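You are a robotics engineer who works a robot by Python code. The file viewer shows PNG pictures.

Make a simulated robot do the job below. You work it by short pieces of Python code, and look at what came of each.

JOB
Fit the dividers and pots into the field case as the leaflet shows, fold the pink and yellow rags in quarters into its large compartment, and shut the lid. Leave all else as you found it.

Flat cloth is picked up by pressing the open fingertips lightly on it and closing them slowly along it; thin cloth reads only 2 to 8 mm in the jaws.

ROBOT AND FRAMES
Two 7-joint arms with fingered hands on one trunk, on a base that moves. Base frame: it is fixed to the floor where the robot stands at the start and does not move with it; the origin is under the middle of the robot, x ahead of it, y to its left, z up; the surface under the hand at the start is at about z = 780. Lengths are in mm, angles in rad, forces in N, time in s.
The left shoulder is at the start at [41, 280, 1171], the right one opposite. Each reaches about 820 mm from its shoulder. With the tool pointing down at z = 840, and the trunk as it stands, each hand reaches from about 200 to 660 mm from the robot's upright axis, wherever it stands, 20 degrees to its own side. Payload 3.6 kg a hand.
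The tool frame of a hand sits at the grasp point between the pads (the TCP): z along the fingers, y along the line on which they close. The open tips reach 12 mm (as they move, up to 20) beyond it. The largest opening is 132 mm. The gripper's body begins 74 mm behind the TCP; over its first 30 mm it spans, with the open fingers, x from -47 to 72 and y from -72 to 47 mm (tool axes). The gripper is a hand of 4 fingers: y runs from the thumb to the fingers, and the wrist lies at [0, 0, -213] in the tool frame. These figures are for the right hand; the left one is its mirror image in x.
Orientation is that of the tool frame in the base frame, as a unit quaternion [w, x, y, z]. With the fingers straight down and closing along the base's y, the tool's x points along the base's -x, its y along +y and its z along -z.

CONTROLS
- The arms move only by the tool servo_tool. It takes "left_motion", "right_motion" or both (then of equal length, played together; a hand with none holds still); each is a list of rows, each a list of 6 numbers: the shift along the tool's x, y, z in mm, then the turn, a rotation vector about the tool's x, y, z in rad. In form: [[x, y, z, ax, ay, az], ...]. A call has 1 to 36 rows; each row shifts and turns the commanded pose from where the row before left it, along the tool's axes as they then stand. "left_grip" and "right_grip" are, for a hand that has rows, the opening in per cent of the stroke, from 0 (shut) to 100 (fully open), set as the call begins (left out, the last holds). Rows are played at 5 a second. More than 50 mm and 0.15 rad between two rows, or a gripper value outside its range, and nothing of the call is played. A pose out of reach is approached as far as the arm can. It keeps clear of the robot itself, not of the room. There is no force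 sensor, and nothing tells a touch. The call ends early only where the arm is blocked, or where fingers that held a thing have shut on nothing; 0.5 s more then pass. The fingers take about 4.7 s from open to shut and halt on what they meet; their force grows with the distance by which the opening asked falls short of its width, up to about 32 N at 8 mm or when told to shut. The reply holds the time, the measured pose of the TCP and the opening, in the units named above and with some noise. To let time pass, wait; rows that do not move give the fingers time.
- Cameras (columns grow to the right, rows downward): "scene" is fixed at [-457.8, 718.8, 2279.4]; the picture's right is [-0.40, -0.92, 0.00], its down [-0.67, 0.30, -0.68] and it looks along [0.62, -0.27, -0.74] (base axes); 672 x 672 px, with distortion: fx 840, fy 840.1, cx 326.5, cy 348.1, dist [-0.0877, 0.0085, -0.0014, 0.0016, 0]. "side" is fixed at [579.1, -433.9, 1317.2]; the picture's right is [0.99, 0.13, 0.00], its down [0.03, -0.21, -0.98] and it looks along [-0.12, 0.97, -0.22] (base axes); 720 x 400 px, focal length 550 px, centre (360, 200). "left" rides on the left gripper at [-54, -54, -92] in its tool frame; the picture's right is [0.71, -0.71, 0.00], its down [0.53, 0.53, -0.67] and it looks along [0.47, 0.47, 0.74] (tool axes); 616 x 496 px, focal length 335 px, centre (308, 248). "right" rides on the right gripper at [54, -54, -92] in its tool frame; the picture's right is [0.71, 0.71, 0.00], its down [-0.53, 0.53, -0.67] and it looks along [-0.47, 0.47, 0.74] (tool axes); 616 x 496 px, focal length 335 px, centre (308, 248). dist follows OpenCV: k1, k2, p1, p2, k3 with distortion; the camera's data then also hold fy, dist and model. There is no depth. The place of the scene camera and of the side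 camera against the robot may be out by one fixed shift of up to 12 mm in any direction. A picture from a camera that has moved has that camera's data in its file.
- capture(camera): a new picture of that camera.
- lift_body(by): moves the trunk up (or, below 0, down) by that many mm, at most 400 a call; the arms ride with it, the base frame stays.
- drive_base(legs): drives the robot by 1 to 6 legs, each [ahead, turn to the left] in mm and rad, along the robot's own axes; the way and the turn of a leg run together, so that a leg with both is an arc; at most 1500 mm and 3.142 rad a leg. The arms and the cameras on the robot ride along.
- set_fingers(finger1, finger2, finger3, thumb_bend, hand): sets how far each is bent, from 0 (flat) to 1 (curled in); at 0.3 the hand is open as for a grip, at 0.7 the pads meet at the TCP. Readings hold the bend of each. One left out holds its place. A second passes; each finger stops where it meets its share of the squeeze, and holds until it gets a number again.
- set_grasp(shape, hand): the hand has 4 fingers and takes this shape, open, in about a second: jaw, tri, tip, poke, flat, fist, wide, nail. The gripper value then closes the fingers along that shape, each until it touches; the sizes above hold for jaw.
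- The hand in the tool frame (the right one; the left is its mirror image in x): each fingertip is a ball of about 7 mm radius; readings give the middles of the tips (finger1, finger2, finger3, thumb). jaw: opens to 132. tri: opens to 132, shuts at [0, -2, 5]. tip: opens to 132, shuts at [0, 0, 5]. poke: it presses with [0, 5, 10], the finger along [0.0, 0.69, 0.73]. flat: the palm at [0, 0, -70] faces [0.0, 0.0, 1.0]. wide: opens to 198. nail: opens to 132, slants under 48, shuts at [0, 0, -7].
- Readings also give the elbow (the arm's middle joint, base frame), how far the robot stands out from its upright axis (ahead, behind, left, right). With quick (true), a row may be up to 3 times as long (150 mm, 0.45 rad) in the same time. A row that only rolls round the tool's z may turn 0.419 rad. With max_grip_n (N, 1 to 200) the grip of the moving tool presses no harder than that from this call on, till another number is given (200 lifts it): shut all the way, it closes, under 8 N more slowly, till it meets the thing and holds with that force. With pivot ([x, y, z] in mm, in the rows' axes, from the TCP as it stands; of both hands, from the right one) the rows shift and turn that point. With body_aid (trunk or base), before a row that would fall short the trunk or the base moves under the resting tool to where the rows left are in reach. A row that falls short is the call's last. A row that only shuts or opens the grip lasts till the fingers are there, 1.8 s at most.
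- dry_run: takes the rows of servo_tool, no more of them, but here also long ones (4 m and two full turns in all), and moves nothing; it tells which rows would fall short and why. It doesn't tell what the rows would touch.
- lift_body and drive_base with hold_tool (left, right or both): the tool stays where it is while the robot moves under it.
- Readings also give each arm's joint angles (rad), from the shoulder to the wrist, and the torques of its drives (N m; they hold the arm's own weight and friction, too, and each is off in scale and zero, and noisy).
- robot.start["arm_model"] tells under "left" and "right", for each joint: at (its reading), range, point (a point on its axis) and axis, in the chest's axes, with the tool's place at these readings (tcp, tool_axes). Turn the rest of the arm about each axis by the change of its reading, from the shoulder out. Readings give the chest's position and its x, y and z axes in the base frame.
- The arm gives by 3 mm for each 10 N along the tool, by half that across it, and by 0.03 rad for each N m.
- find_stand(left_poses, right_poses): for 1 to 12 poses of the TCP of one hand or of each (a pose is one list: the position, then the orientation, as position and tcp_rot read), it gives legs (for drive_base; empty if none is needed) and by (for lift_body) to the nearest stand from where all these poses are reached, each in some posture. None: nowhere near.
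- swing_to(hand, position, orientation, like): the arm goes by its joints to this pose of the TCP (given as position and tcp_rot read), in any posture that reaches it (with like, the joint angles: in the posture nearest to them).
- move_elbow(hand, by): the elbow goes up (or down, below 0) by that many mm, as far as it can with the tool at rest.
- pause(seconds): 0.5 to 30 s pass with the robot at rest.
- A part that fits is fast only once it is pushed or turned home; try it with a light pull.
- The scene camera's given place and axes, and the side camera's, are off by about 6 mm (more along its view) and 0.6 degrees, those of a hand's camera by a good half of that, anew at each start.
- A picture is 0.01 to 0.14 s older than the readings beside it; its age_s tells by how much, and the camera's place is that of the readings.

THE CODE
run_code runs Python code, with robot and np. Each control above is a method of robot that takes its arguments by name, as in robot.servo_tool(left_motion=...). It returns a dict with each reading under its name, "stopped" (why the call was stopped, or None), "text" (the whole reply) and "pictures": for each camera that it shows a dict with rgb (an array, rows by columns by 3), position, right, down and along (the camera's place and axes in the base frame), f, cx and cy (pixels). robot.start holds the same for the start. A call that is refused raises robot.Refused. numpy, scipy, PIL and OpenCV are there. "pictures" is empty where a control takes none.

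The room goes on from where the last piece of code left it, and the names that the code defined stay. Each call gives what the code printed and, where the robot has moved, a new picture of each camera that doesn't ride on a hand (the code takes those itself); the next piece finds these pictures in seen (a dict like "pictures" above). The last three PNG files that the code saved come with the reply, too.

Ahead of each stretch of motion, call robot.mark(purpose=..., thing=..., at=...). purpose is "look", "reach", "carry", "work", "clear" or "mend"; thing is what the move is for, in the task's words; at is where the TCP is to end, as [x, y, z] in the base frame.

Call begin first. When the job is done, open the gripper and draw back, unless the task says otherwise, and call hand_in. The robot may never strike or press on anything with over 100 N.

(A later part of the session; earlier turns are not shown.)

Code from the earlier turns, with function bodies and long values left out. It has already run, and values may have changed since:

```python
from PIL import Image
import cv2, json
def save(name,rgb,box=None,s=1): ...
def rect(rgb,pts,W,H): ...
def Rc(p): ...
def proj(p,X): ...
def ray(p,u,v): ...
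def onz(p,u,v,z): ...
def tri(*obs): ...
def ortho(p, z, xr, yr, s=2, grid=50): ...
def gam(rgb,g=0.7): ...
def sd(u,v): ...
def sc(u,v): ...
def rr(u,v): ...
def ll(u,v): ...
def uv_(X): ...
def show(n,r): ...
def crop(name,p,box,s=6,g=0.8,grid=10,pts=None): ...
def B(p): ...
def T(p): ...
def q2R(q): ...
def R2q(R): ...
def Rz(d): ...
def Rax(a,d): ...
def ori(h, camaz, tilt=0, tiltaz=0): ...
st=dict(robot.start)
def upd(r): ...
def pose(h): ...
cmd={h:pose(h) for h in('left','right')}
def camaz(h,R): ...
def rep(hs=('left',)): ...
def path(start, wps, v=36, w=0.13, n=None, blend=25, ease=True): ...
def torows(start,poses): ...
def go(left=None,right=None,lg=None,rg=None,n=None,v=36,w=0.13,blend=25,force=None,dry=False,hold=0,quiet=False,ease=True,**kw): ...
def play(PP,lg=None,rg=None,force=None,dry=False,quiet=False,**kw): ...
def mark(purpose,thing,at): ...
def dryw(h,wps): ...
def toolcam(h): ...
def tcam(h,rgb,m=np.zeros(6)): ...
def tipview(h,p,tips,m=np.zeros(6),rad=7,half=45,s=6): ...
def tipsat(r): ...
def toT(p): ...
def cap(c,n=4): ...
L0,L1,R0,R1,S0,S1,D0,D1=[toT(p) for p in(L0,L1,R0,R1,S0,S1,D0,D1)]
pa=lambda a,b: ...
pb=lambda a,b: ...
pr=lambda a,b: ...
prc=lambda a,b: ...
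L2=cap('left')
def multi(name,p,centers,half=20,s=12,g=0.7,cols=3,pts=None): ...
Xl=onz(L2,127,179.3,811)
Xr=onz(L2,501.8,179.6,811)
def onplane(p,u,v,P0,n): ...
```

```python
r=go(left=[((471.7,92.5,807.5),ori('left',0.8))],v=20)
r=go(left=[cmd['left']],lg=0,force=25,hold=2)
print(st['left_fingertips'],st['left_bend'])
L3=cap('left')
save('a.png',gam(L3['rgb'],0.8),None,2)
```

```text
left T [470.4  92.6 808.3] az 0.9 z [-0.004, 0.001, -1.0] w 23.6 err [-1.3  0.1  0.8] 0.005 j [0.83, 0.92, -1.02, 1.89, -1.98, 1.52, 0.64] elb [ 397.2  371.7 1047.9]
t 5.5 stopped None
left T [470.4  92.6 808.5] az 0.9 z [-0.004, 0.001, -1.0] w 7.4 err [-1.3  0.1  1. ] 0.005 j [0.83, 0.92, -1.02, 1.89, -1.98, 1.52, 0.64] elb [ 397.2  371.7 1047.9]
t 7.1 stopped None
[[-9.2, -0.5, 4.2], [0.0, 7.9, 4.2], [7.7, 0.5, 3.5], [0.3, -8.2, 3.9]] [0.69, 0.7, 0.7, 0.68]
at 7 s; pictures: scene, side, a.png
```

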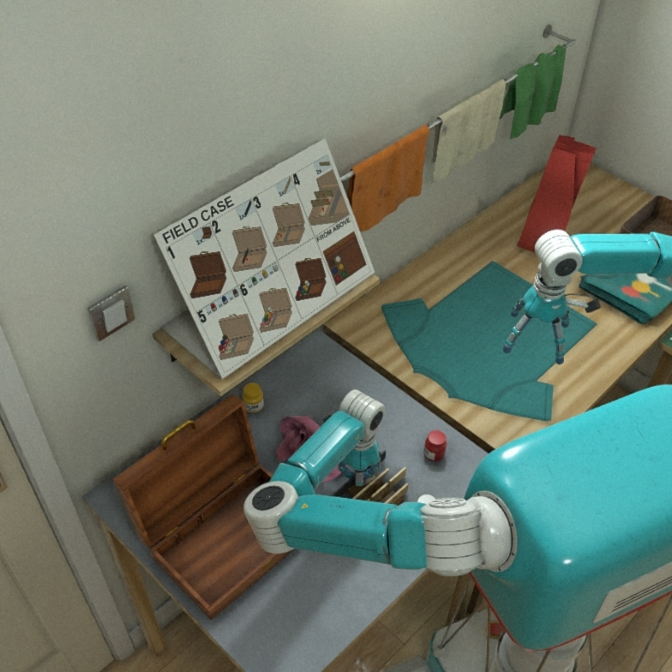

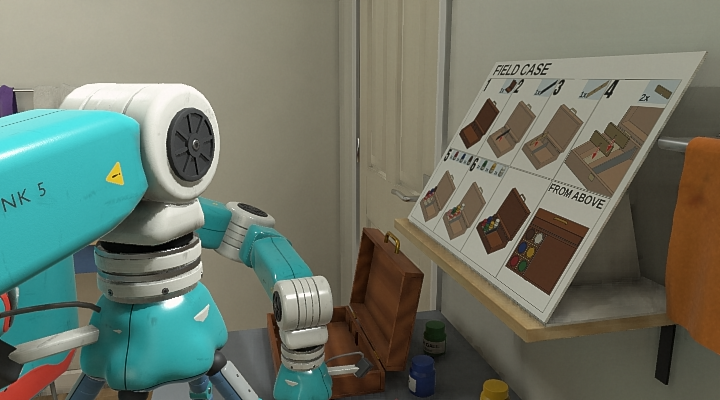

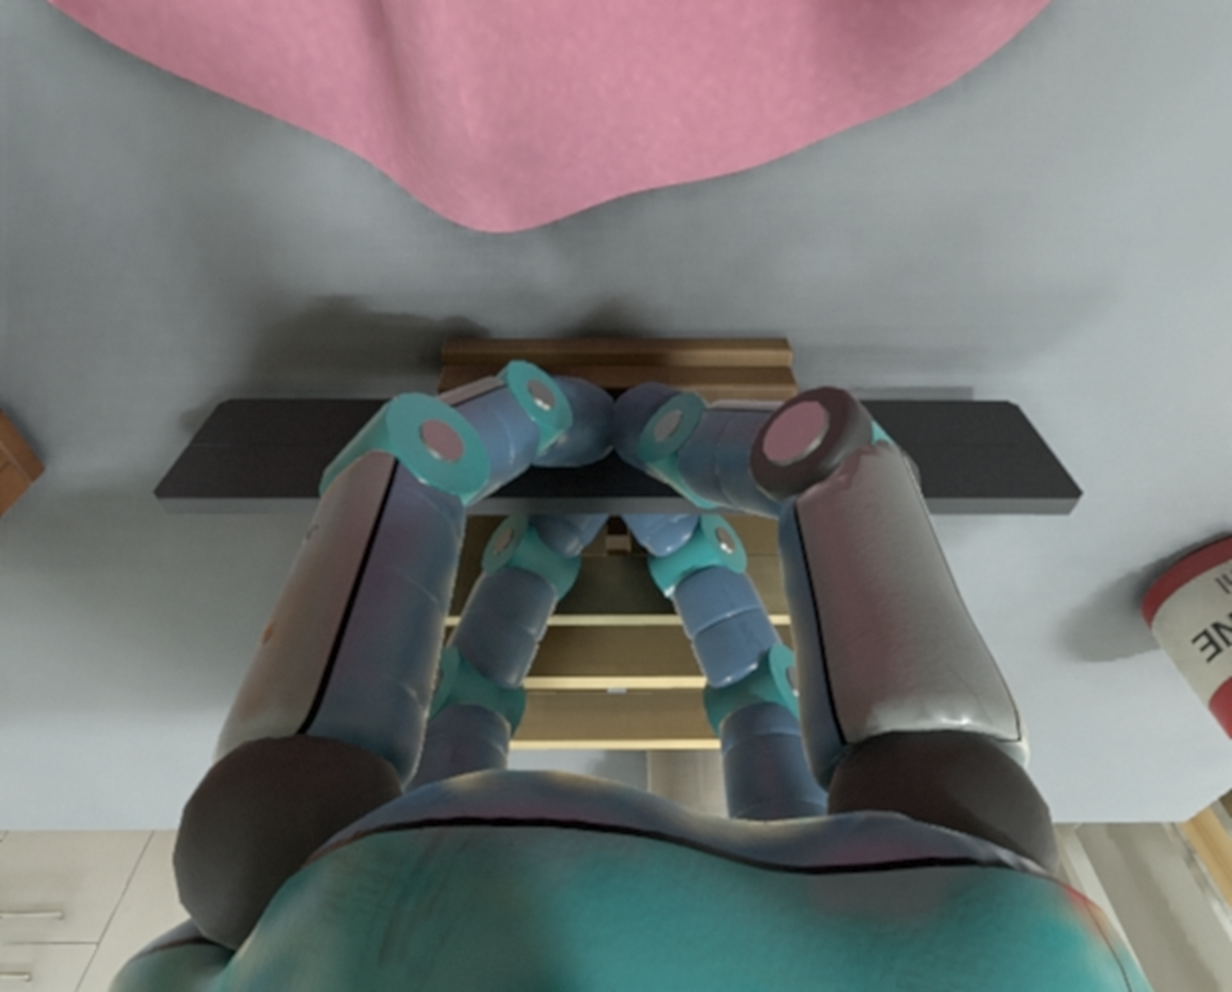

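```python
mark('carry','black divider',(535,403,810))
r=go(left=[((471.7,92.5,880),ori('left',0.8)),((533,385,885),ori('left',-89.2))],v=32)
print(st['left_fingertips'],st['left_bend'])
L4=cap('left',6)
save('a.png',gam(L4['rgb'],0.7),None,2.4)
```

```text
left T [532.3 385.4 886.6] az -89.0 z [-0.006, -0.001, -1.0] w 7.4 err [-0.7  0.4  1.6] 0.007 j [0.56, 1.67, -0.83, 1.75, -1.5, 1.24, -1.73] elb [ 292.7  518.  1194.1]
t 10.8 stopped None
[[-9.2, -0.5, 4.2], [0.0, 7.9, 4.2], [7.7, 0.5, 3.5], [0.3, -8.2, 3.9]] [0.69, 0.7, 0.7, 0.68]
at 11 s; pictures: scene, side, a.png
```

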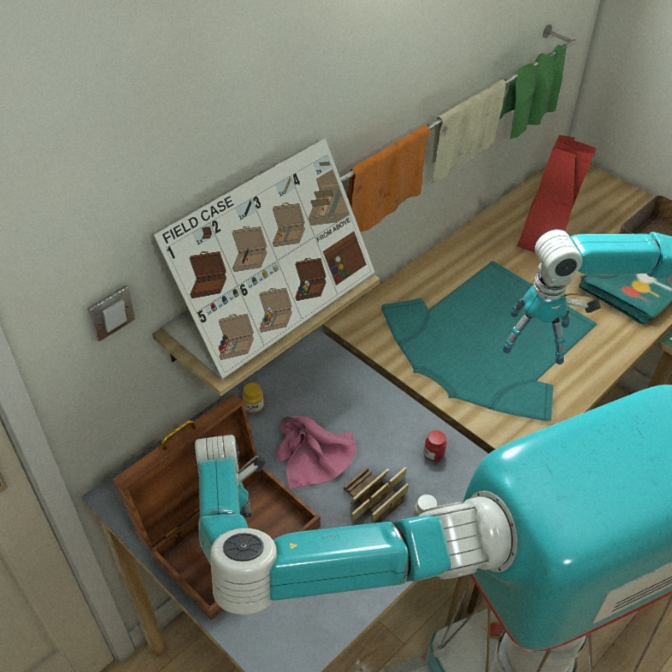

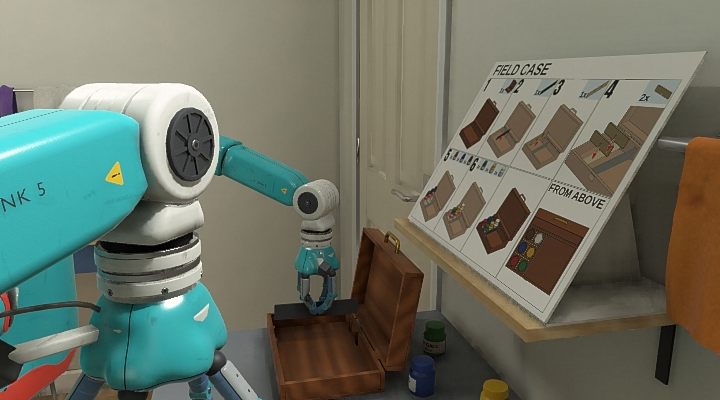

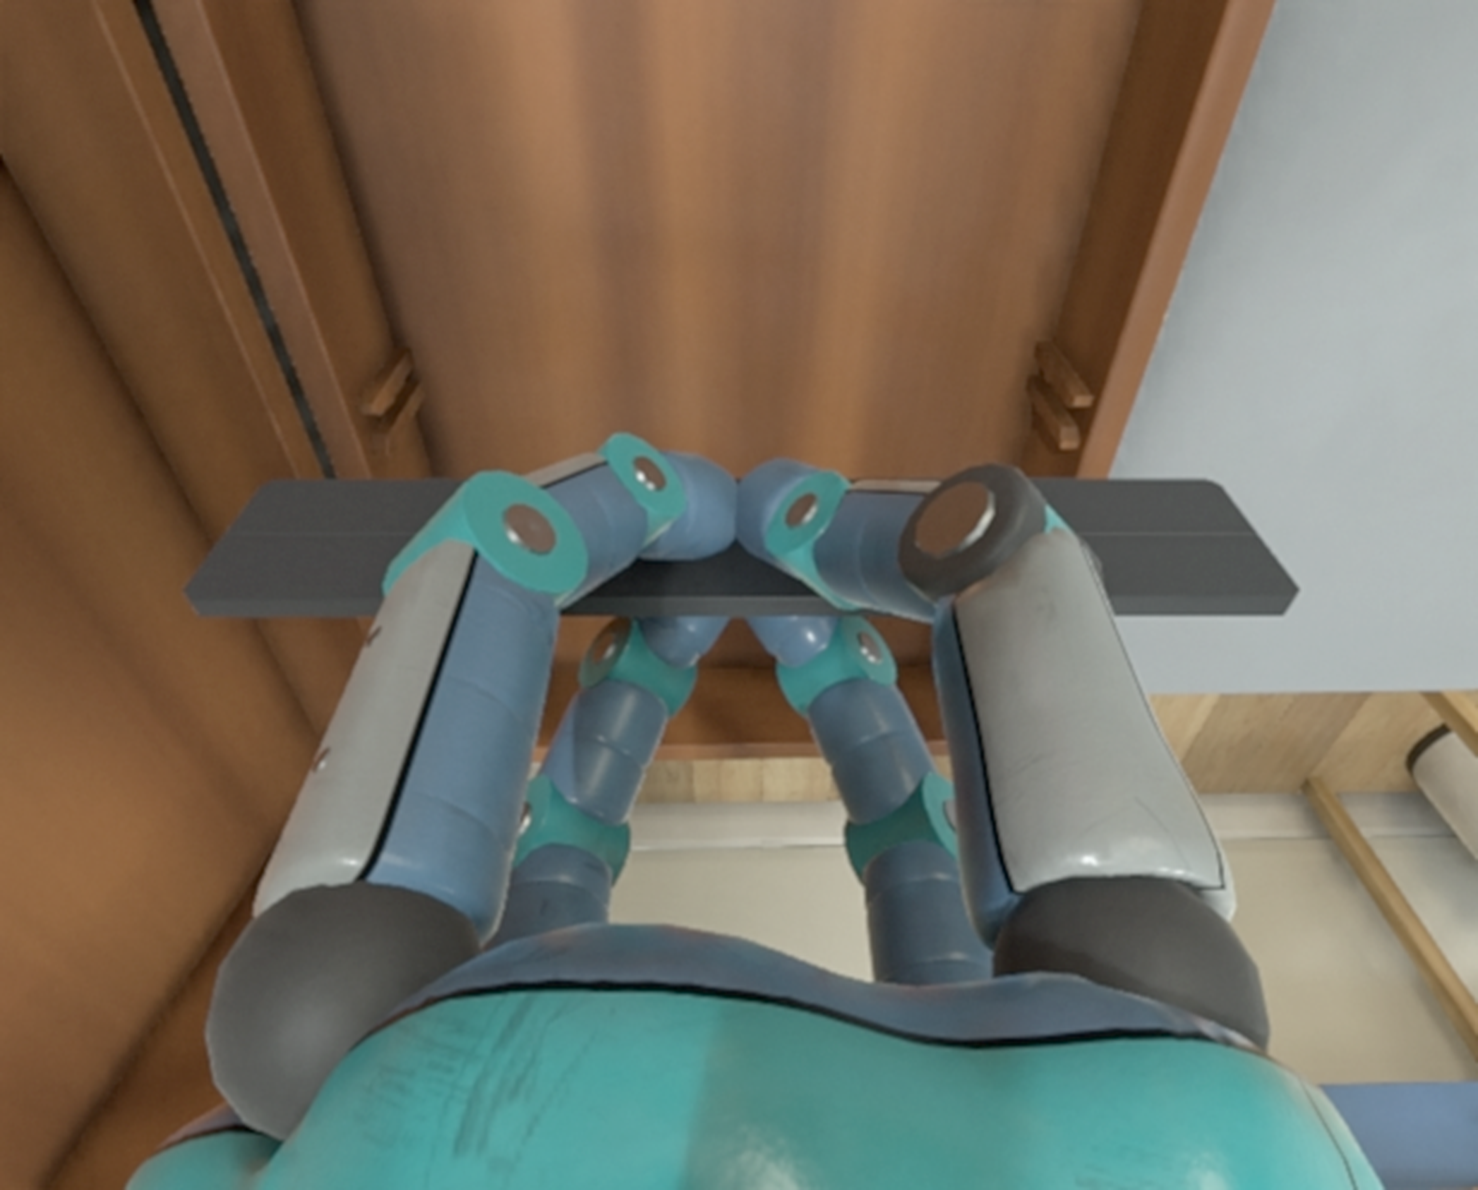

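```python
multi('a.png',L4,[(162,166),(443,166),(97,228),(522,228),(80,25),(500,25)],half=32,s=8,g=0.55)
multi('b.png',L3,[(97,228),(522,228),(310,260),(240,185),(380,185),(310,340)],half=32,s=8,g=0.55)
```

```text
tile origin 130 134
tile origin 411 134
tile origin 65 196
tile origin 490 196
tile origin 48 0
tile origin 468 0
tile origin 65 196
tile origin 490 196
tile origin 278 228
tile origin 208 153
tile origin 348 153
tile origin 278 308
at 11 s; pictures: a.png, b.png
```

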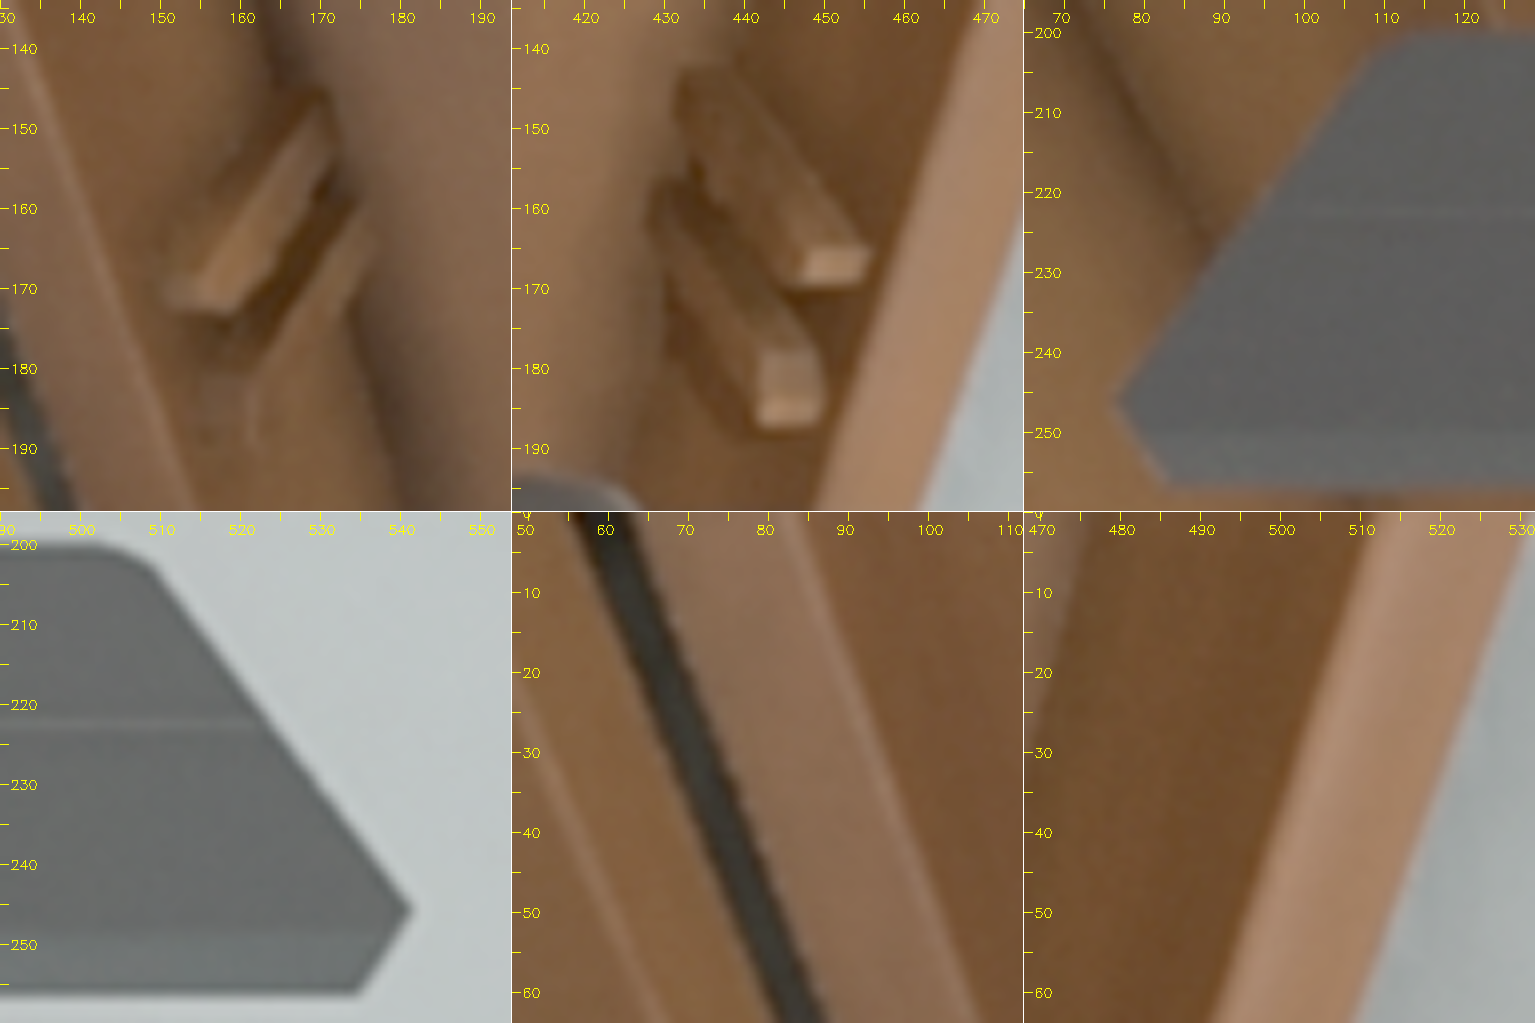

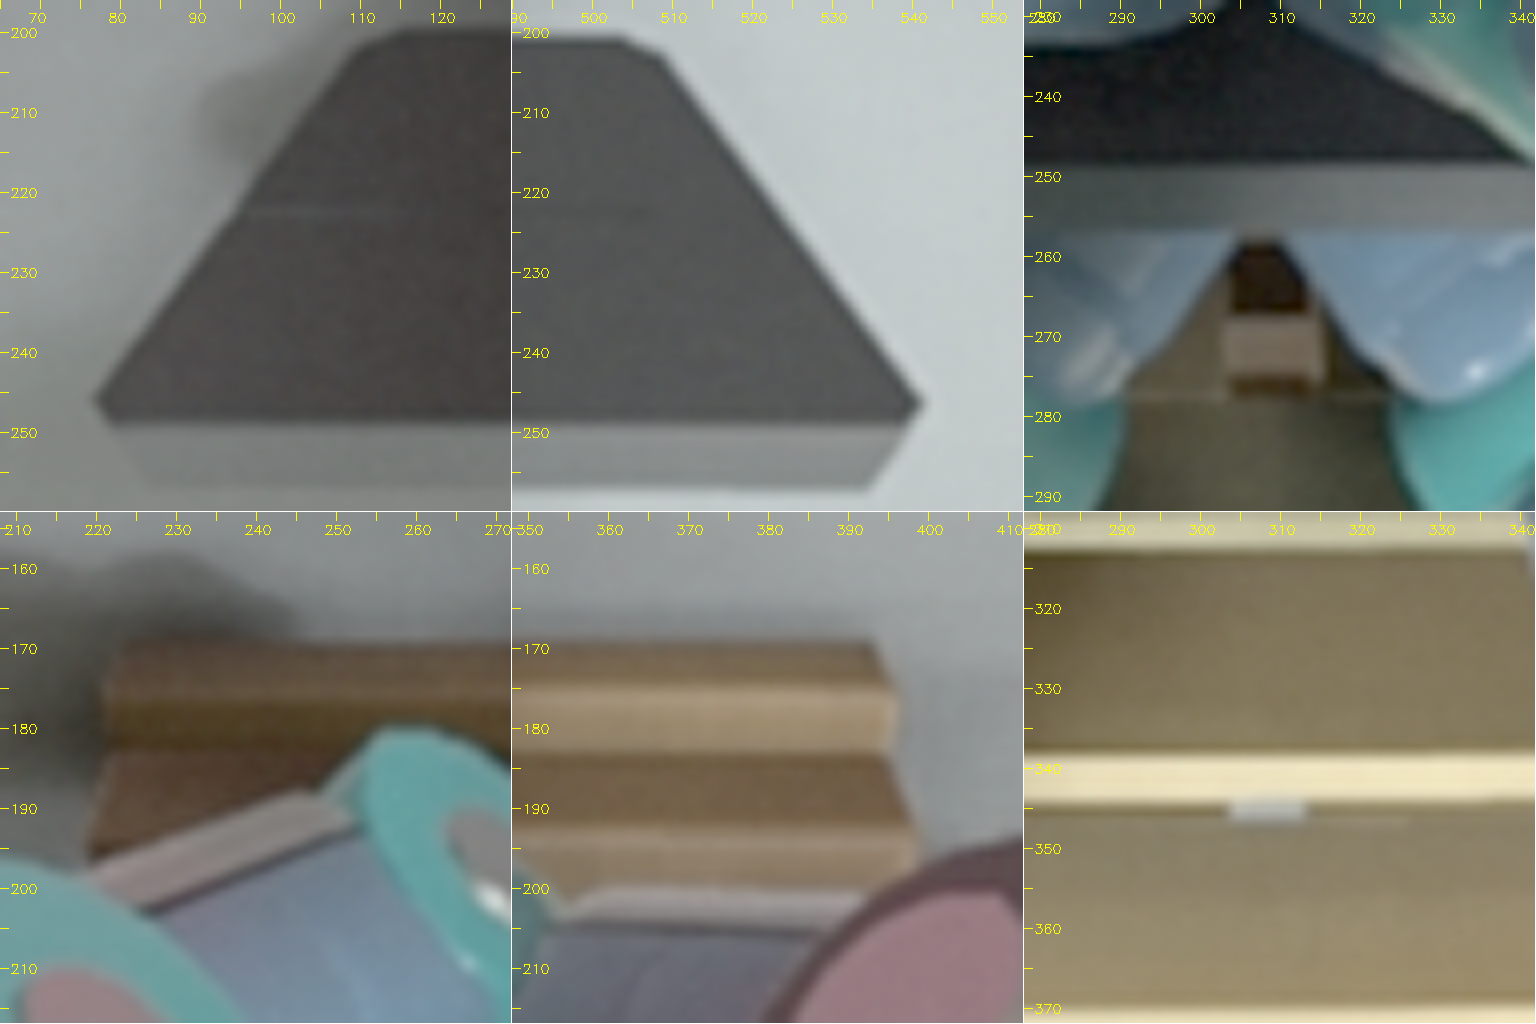

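```python
for n,a,b in[('blkL',(127,178.3),(76.7,246)),('blkR',(501.8,178.8),(541.5,246.4)),('blkL2',(131,187.6),(83.5,257.2)),('blkR2',(497.5,188),(534.7,257.2)),('rack',(385,126.7),(393.2,169)),('rackl',(243.2,126.4),(223,169)),('notch',(313.2,215.3),(309,277.7)),('botL',(148.5,150),(109.5,202.3)),('botR',(478.7,151),(508.6,202.8))]:
    print(n,tri((L2,*a),(L3,*b)))
print('L3',L3['position'],'L4',L4['position'],np.round(L4['right'],4).tolist(),np.round(L4['along'],4).tolist())
for z in(808,811):
    print(z,'front',[onz(L4,*q,z) for q in[(447.8,164.7),(455.8,164.7),(454.2,169.6),(446.8,169.6),(442,183.6),(449.7,183.6),(448.6,187.5),(441.3,187.5)]])
    print(z,'back',[onz(L4,*q,z) for q in[(150.2,168.3),(157.5,168.3),(159,172.8),(151.7,172.8),(153.5,186.5),(161,186.5),(162,190),(154.5,190)]])
for z in(816,819):
    print(z,'rim front',[onz(L4,*q,z) for q in[(512.2,0),(448.7,198),(531,0),(461.5,198)]],'back',[onz(L4,*q,z) for q in[(83,0),(154.3,198),(63,0)]])
p0=lambda a,b:(L0,130+a/7,110+b/7)
print(tri((L4,451,167.1),p0(1261,592)),tri((L4,445.4,185.5),p0(1236,643)),tri((L4,154.6,170.5),p0(238,208)))
```

```text
blkL (array([477.3, 166.3, 821.8]), [1.2, 1.2])
blkR (array([481.1,  20.1, 823.9]), [1.0, 1.0])
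blkL2 (array([473.8, 165.2, 823.2]), [1.4, 1.4])
blkR2 (array([477.6,  21. , 825. ]), [1.1, 1.1])
rack (array([487.5,  60.8, 789.5]), [0.5, 0.5])
rackl (array([486.2, 124.5, 788.9]), [0.4, 0.4])
notch (array([457. ,  92.1, 816.2]), [0.3, 0.3])
botL (array([478.4, 165.5, 799.2]), [1.2, 1.2])
botR (array([482.2,  21.2, 802.2]), [0.8, 0.8])
L3 [548.1  93.3 900.6] L4 [534.8 308.5 978.9] [-0.9999, -0.0159, 0.0064] [-0.0154, 0.6676, -0.7444]
808 front [array([453.7, 398.1, 808. ]), array([449.2, 398.1, 808. ]), array([449.2, 401.1, 808. ]), array([453.4, 401.2, 808. ]), array([453.5, 410.3, 808. ]), array([449. , 410.2, 808. ]), array([448.9, 412.9, 808. ]), array([453.2, 412.9, 808. ])]
808 back [array([621. , 402.4, 808. ]), array([616.9, 402.4, 808. ]), array([616.8, 405.2, 808. ]), array([621. , 405.3, 808. ]), array([622.6, 414.3, 808. ]), array([618.2, 414.2, 808. ]), array([618.2, 416.6, 808. ]), array([622.7, 416.7, 808. ])]
811 front [array([455.1, 396.6, 811. ]), array([450.7, 396.5, 811. ]), array([450.7, 399.5, 811. ]), array([454.8, 399.6, 811. ]), array([454.9, 408.5, 811. ]), array([450.5, 408.5, 811. ]), array([450.4, 411.1, 811. ]), array([454.6, 411.1, 811. ])]
811 back [array([619.5, 400.8, 811. ]), array([615.4, 400.7, 811. ]), array([615.4, 403.5, 811. ]), array([619.5, 403.6, 811. ]), array([621. , 412.4, 811. ]), array([616.7, 412.4, 811. ]), array([616.8, 414.7, 811. ]), array([621.1, 414.8, 811. ])]
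816 rim front [array([453.1, 322.7, 816. ]), array([450.7, 415. , 816. ]), array([445.7, 322.5, 816. ]), array([443.3, 414.9, 816. ])] back [array([621.5, 325.2, 816. ]), array([620.2, 417. , 816. ]), array([629.2, 325.3, 816. ])]
819 rim front [array([454.6, 322.4, 819. ]), array([452.3, 413. , 819. ]), array([447.3, 322.3, 819. ]), array([445. , 412.9, 819. ])] back [array([619.9, 324.9, 819. ]), array([618.6, 415. , 819. ]), array([627.5, 325. , 819. ])]
(array([456.3, 394.6, 818.5]), [0.6, 0.6]) (array([454.9, 407.1, 815.9]), [0.3, 0.3]) (array([616.5, 401.7, 813.6]), [0.9, 0.9])
at 11 s; pictures: none, as the robot has not moved
```

```python
def pair(p,a,b,L):
    # two picture points at equal height, L apart
    da,db=ray(p,*a),ray(p,*b); da=da/(da@p['along']); db=db/(db@p['along'])
    t=L/np.linalg.norm(da-db); return p['position']+da*t,p['position']+db*t
a,b=pair(L4,(76.7,246.2),(541.5,245.7),161); c,d=pair(L4,(109.3,202),(508.9,202.4),161)
print(a,b,c,d,(c+d)/2,pose('left')[0],cmd['left'][0])
mid=(c+d)/2+[0,2,-3]
delta=np.array([535.45,401.6,826])-mid; print(delta)
r=go(left=[(cmd['left'][0]+delta+[0,0,8],ori('left',-88.9)),(cmd['left'][0]+delta,ori('left',-88.9))],v=20,blend=5)
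L5=cap('left',6)
save('a.png',gam(L5['rgb'],0.7),None,2.4)
multi('b.png',L5,[(120,205),(498,205)],half=45,s=8,g=0.55,cols=2)
```

```text
[613.1 386.8 891.5] [452.1 384.1 892.5] [612.9 386.1 865.5] [451.9 383.7 866.6] [532.4 384.9 866.1] [532.3 385.4 886.6] [533. 385. 885.]
[  3.1  14.7 -37.1]
left T [535.1 399.9 849.3] az -89.0 z [-0.006, -0.001, -1.0] w 7.4 err [-0.9  0.2  1.4] 0.006 j [0.51, 1.62, -0.86, 1.68, -1.53, 1.18, -1.77] elb [ 296.1  518.  1174.8]
t 12.1 stopped None
tile origin 75 160
tile origin 453 160
at 12 s; pictures: scene, side, a.png, b.png
```

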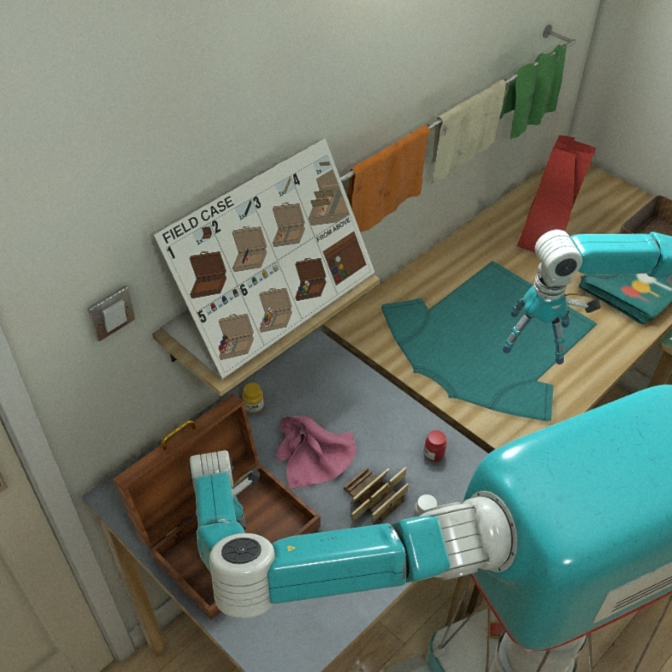

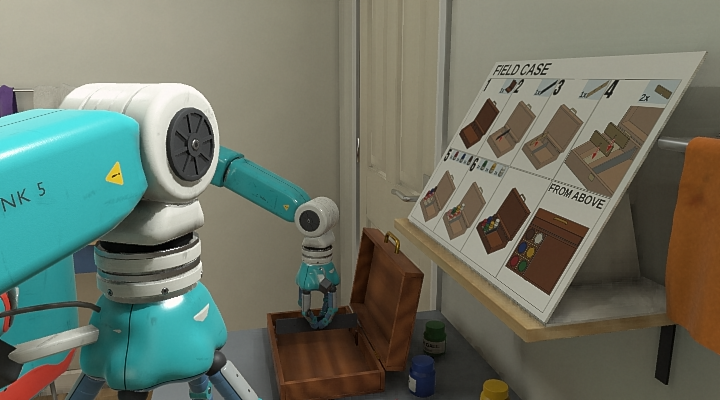

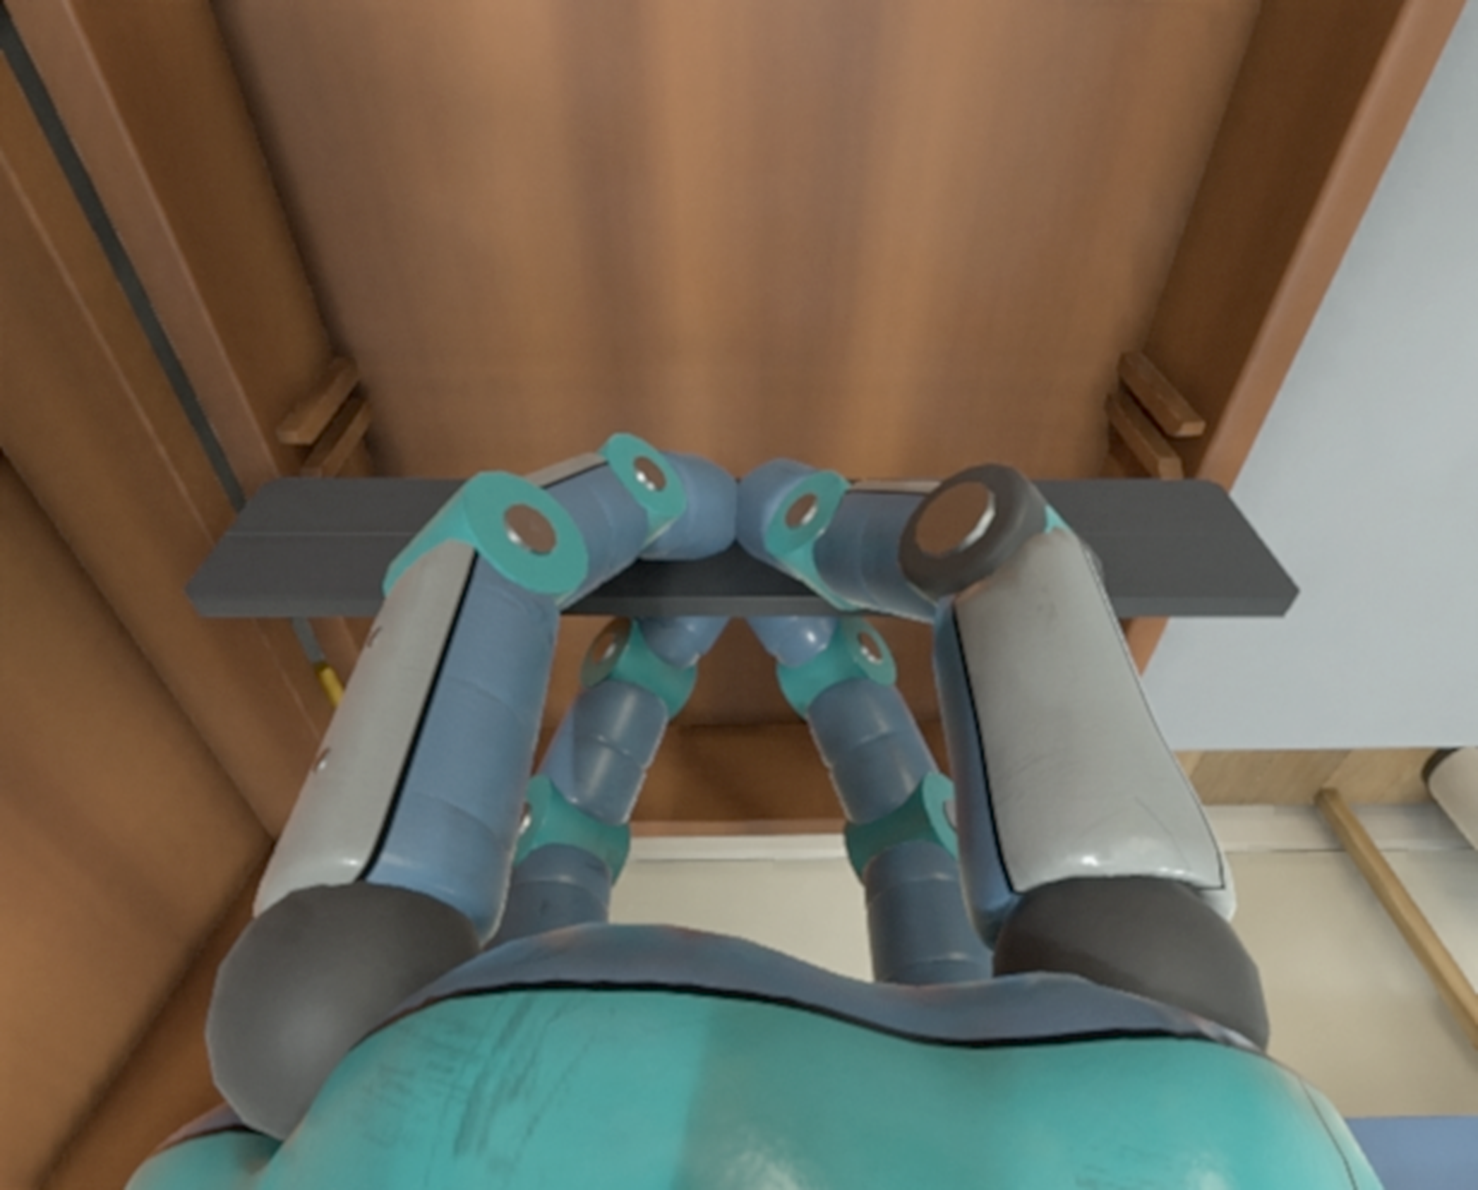

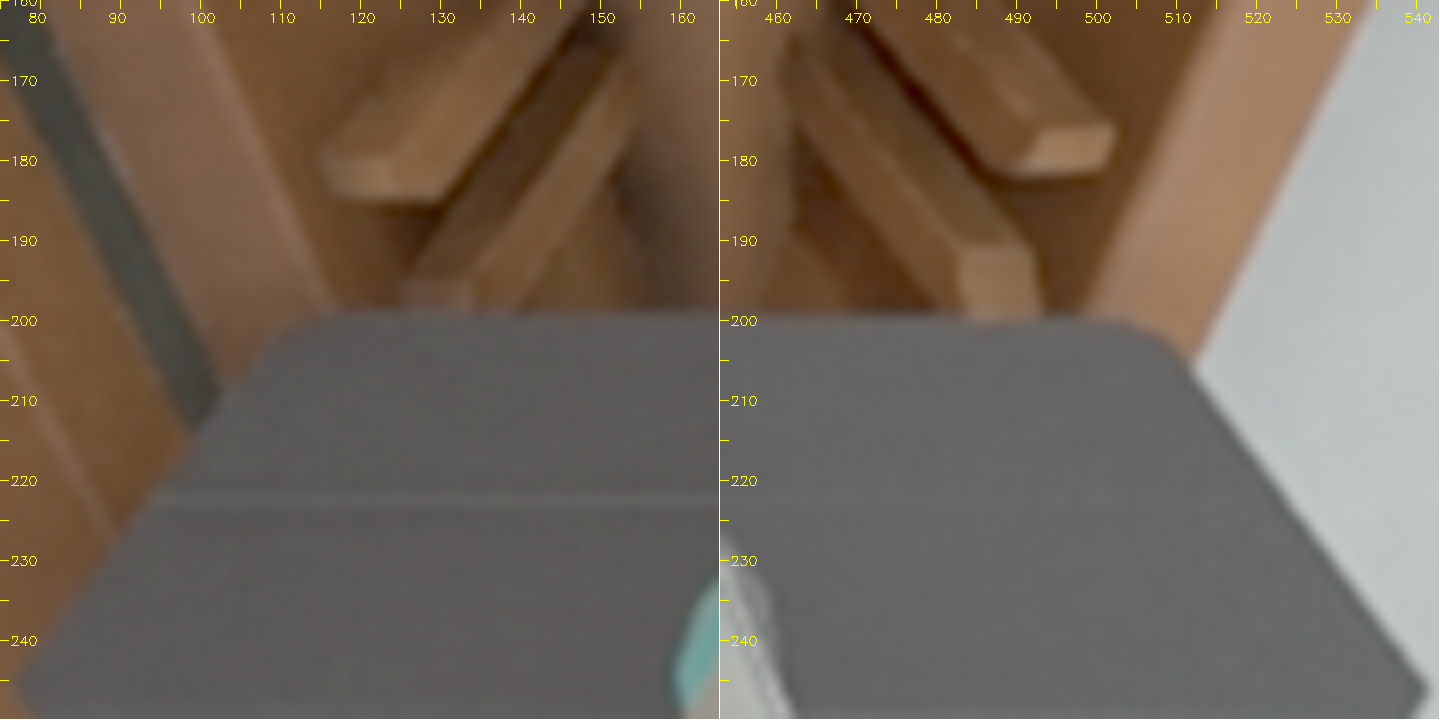

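```python
c,d=pair(L5,(109.3,202),(508.9,202.4),161); print('div',c,d,(c+d)/2)
for z in (821,823):
    print(z,'rim',[onz(L5,*q,z) for q in[(513.5,160),(497.8,199.5),(100,160),(116.7,199)]])
for z in (816.5,818.5):
    print(z,'ribA',[onz(L5,*q,z) for q in[(502,175.8),(500.5,181.7),(115.2,179.3),(117.3,185.2)]])
print(tri((L4,455.8,164.7),(L5,502,175.8)),tri((L4,454.2,169.6),(L5,500.5,181.7)),tri((L4,151.7,172.8),(L5,117.3,185.2)))
print(np.round(L5['right'],4).tolist(),np.round(L5['along'],4).tolist())
```

```text
div [615.8 400.6 828.3] [454.8 398.  829.4] [535.3 399.3 828.8]
821 rim [array([455.2, 383.8, 821. ]), array([454. , 402.2, 821. ]), array([617. , 385.9, 821. ]), array([617.1, 404. , 821. ])]
823 rim [array([456.5, 382.8, 823. ]), array([455.4, 400.9, 823. ]), array([615.7, 384.9, 823. ]), array([615.8, 402.7, 823. ])]
816.5 ribA [array([453.9, 393.3, 816.5]), array([453.4, 396.2, 816.5]), array([617.1, 397.1, 816.5]), array([617.2, 400. , 816.5])]
818.5 ribA [array([455.2, 392.2, 818.5]), array([454.7, 395. , 818.5]), array([615.8, 395.9, 818.5]), array([616. , 398.8, 818.5])]
(array([452.2, 394.8, 814.1]), [0.1, 0.1]) (array([453.5, 396.2, 816.8]), [0.2, 0.2]) (array([614.9, 398.1, 820.1]), [0.3, 0.3])
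[-0.9998, -0.0167, 0.0062] [-0.0157, 0.6685, -0.7436]
at 12 s; pictures: none, as the robot has not moved
```

```python
Rb=ori('left',-88.5,0.35,0)
p=cmd['left'][0]+[0.1,0.8,0]
r=go(left=[(p+[0,0,-2],Rb),(p+[0,0,-17],Rb)],v=5,blend=0)
print(st['left_joint torques'])
L6=cap('left',4)
multi('b.png',L6,[(100,215),(515,215)],half=45,s=8,g=0.55,cols=2)
```

```text
left T [535.3 400.5 832.1] az -88.7 z [0.006, -0.001, -1.0] w 7.4 err [-0.9  0.   1.2] 0.003 j [0.49, 1.59, -0.87, 1.67, -1.57, 1.13, -1.76] elb [ 296.8  517.8 1167.1]
t 13.6 stopped None
[5.9, 12.37, 4.38, 0.12, 0.0, 0.02, 0.09]
tile origin 55 170
tile origin 470 170
at 14 s; pictures: scene, side, b.png
```

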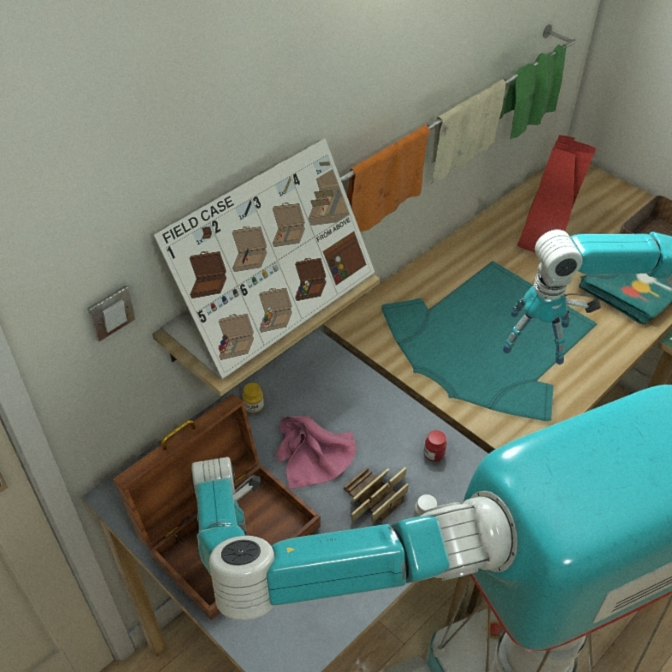

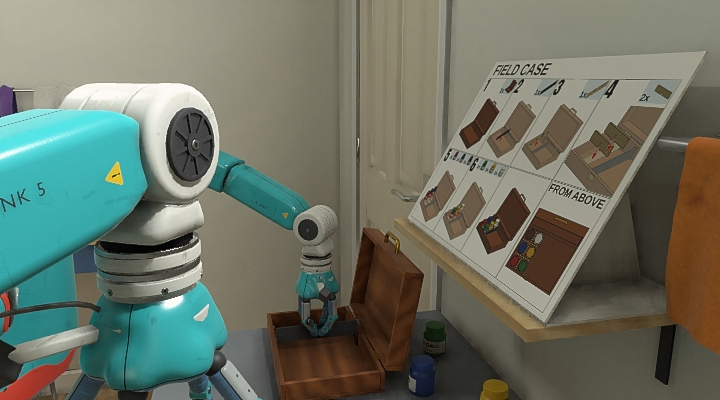

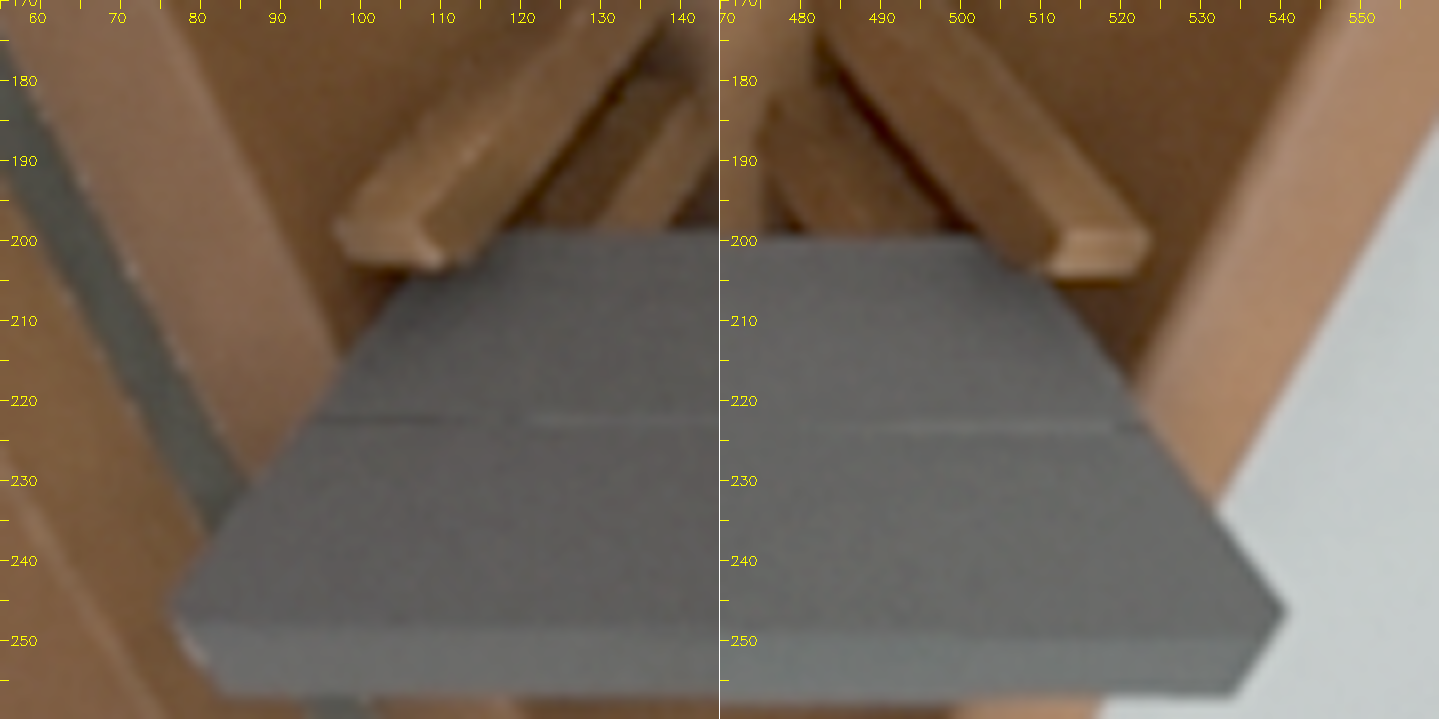

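```python
mark('work','black divider',(535,400,808))
r=go(left=[(cmd['left'][0]+[0,0,-25],Rb)],v=6,blend=0)
print(st['left_joint torques'])
L7=cap('left',4)
multi('b.png',L7,[(100,215),(515,215)],half=55,s=7,g=0.55,cols=2)
save('a.png',gam(L7['rgb'],0.7),None,2)
```

```text
left T [535.5 400.1 809.1] az -88.7 z [0.008, 0.002, -1.0] w 7.4 err [-0.6 -0.4  3.2] 0.004 j [0.48, 1.54, -0.89, 1.64, -1.6, 1.1, -1.76] elb [ 300.3  515.3 1152.2]
t 15.3 stopped None
[5.12, 11.88, 2.99, -0.37, -0.3, 0.16, 0.13]
tile origin 45 160
tile origin 460 160
at 15 s; pictures: scene, side, b.png, a.png
```

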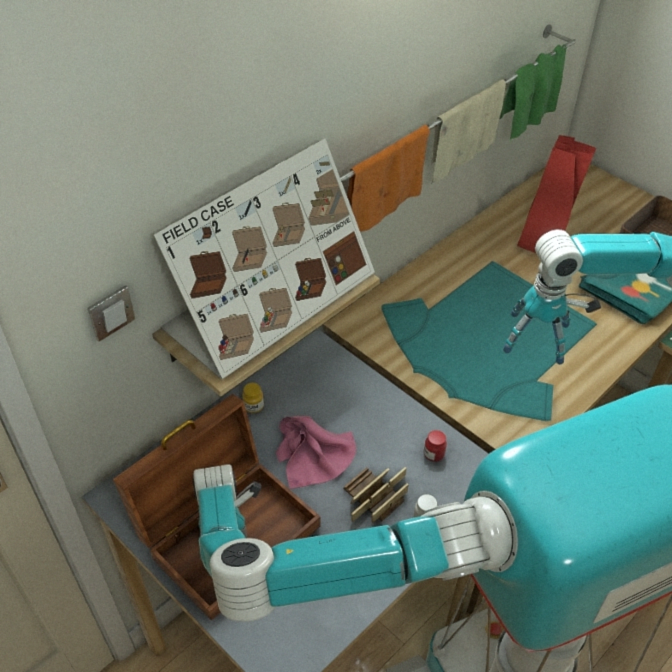

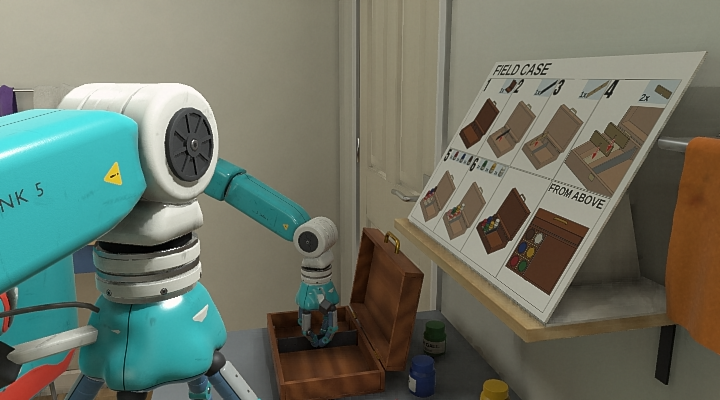

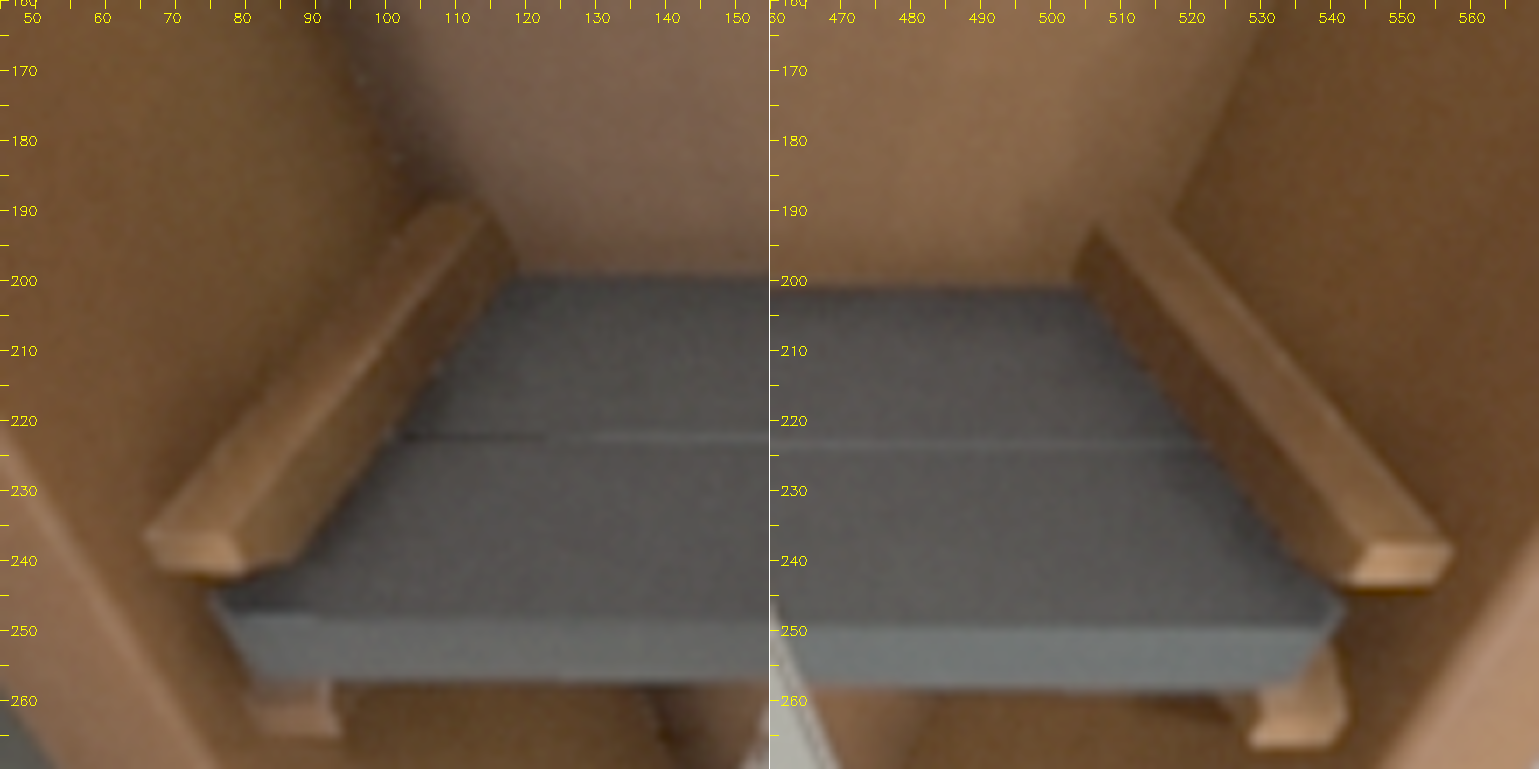

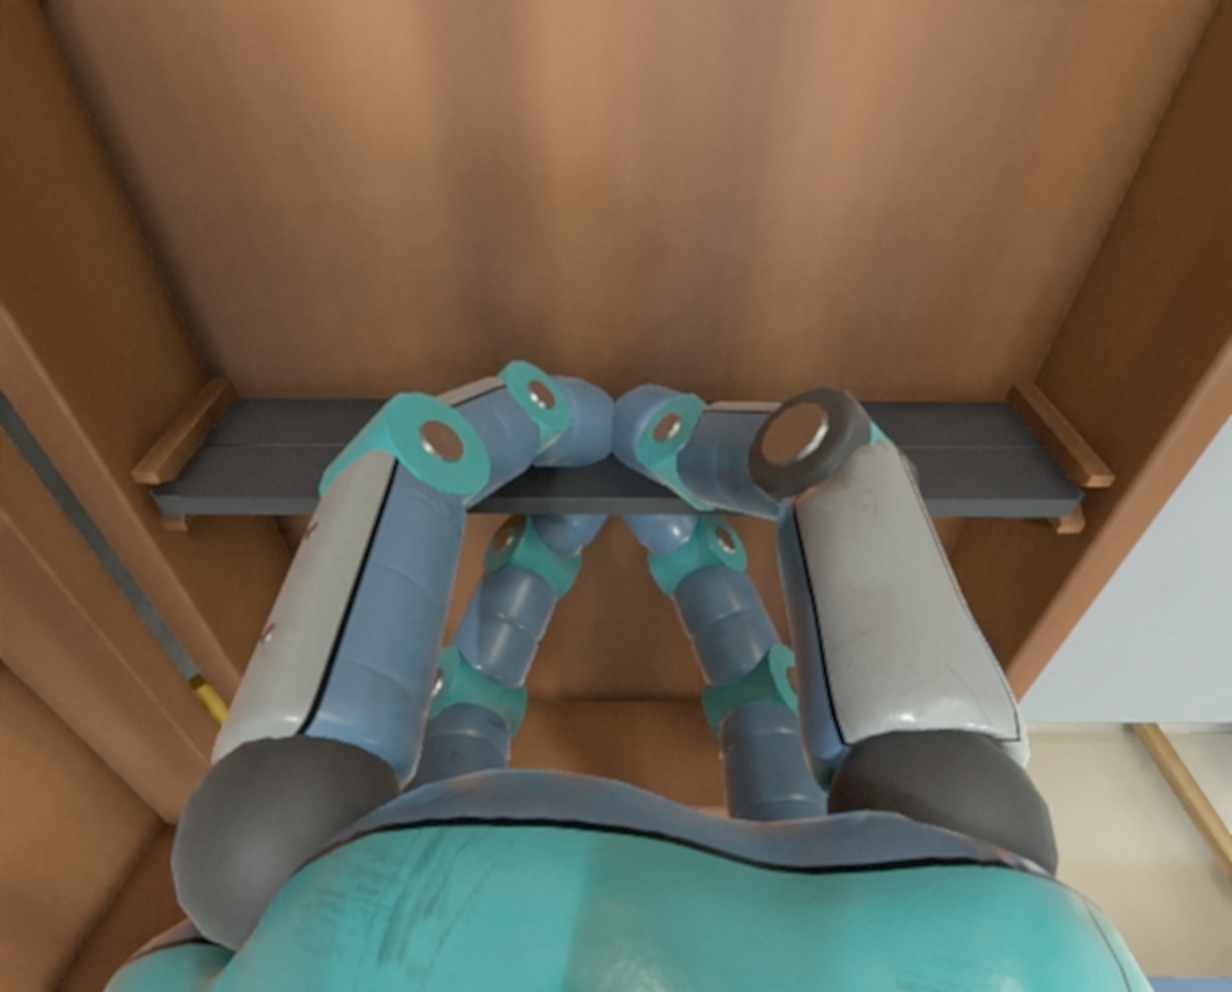

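```python
p=cmd['left'][0].copy()
r=go(left=[(p+[0,0,-4],Rb)],v=4,blend=0)
print(st['left_joint torques'],st['left_fingertips'])
L8=cap('left',3)
r=go(left=[(p+[0,0,4.5],Rb)],v=4,blend=0)
print(st['left_joint torques'],st['left_fingertips'])
L9=cap('left',3)
multi('a.png',L8,[(100,215),(515,215)],half=55,s=7,g=0.55,cols=2)
multi('b.png',L9,[(100,215),(515,215)],half=55,s=7,g=0.55,cols=2)
```

```text
left T [535.5 400.1 809. ] az -88.5 z [0.011, 0.003, -1.0] w 7.4 err [-0.6 -0.4  7.1] 0.006 j [0.48, 1.54, -0.89, 1.64, -1.61, 1.1, -1.76] elb [ 300.3  515.4 1151. ]
t 16.0 stopped None
[2.78, 8.73, 1.43, -0.82, -0.46, -0.4, 0.12] [[-8.9, 0.0, 4.4], [0.0, 7.9, 4.2], [7.7, 0.5, 3.5], [0.3, -8.2, 3.9]]
left T [535.1 400.1 810.9] az -88.7 z [0.004, -0.0, -1.0] w 7.4 err [-1.  -0.4  0.5] 0.003 j [0.48, 1.55, -0.89, 1.64, -1.6, 1.11, -1.76] elb [ 300.5  515.3 1153. ]
t 17.3 stopped None
[6.77, 13.41, 4.33, -0.8, -0.15, 0.33, 0.05] [[-8.7, -0.3, 5.6], [0.0, 7.9, 4.2], [7.7, 0.5, 3.5], [0.3, -8.2, 3.9]]
tile origin 45 160
tile origin 460 160
tile origin 45 160
tile origin 460 160
at 17 s; pictures: scene, side, a.png, b.png
```

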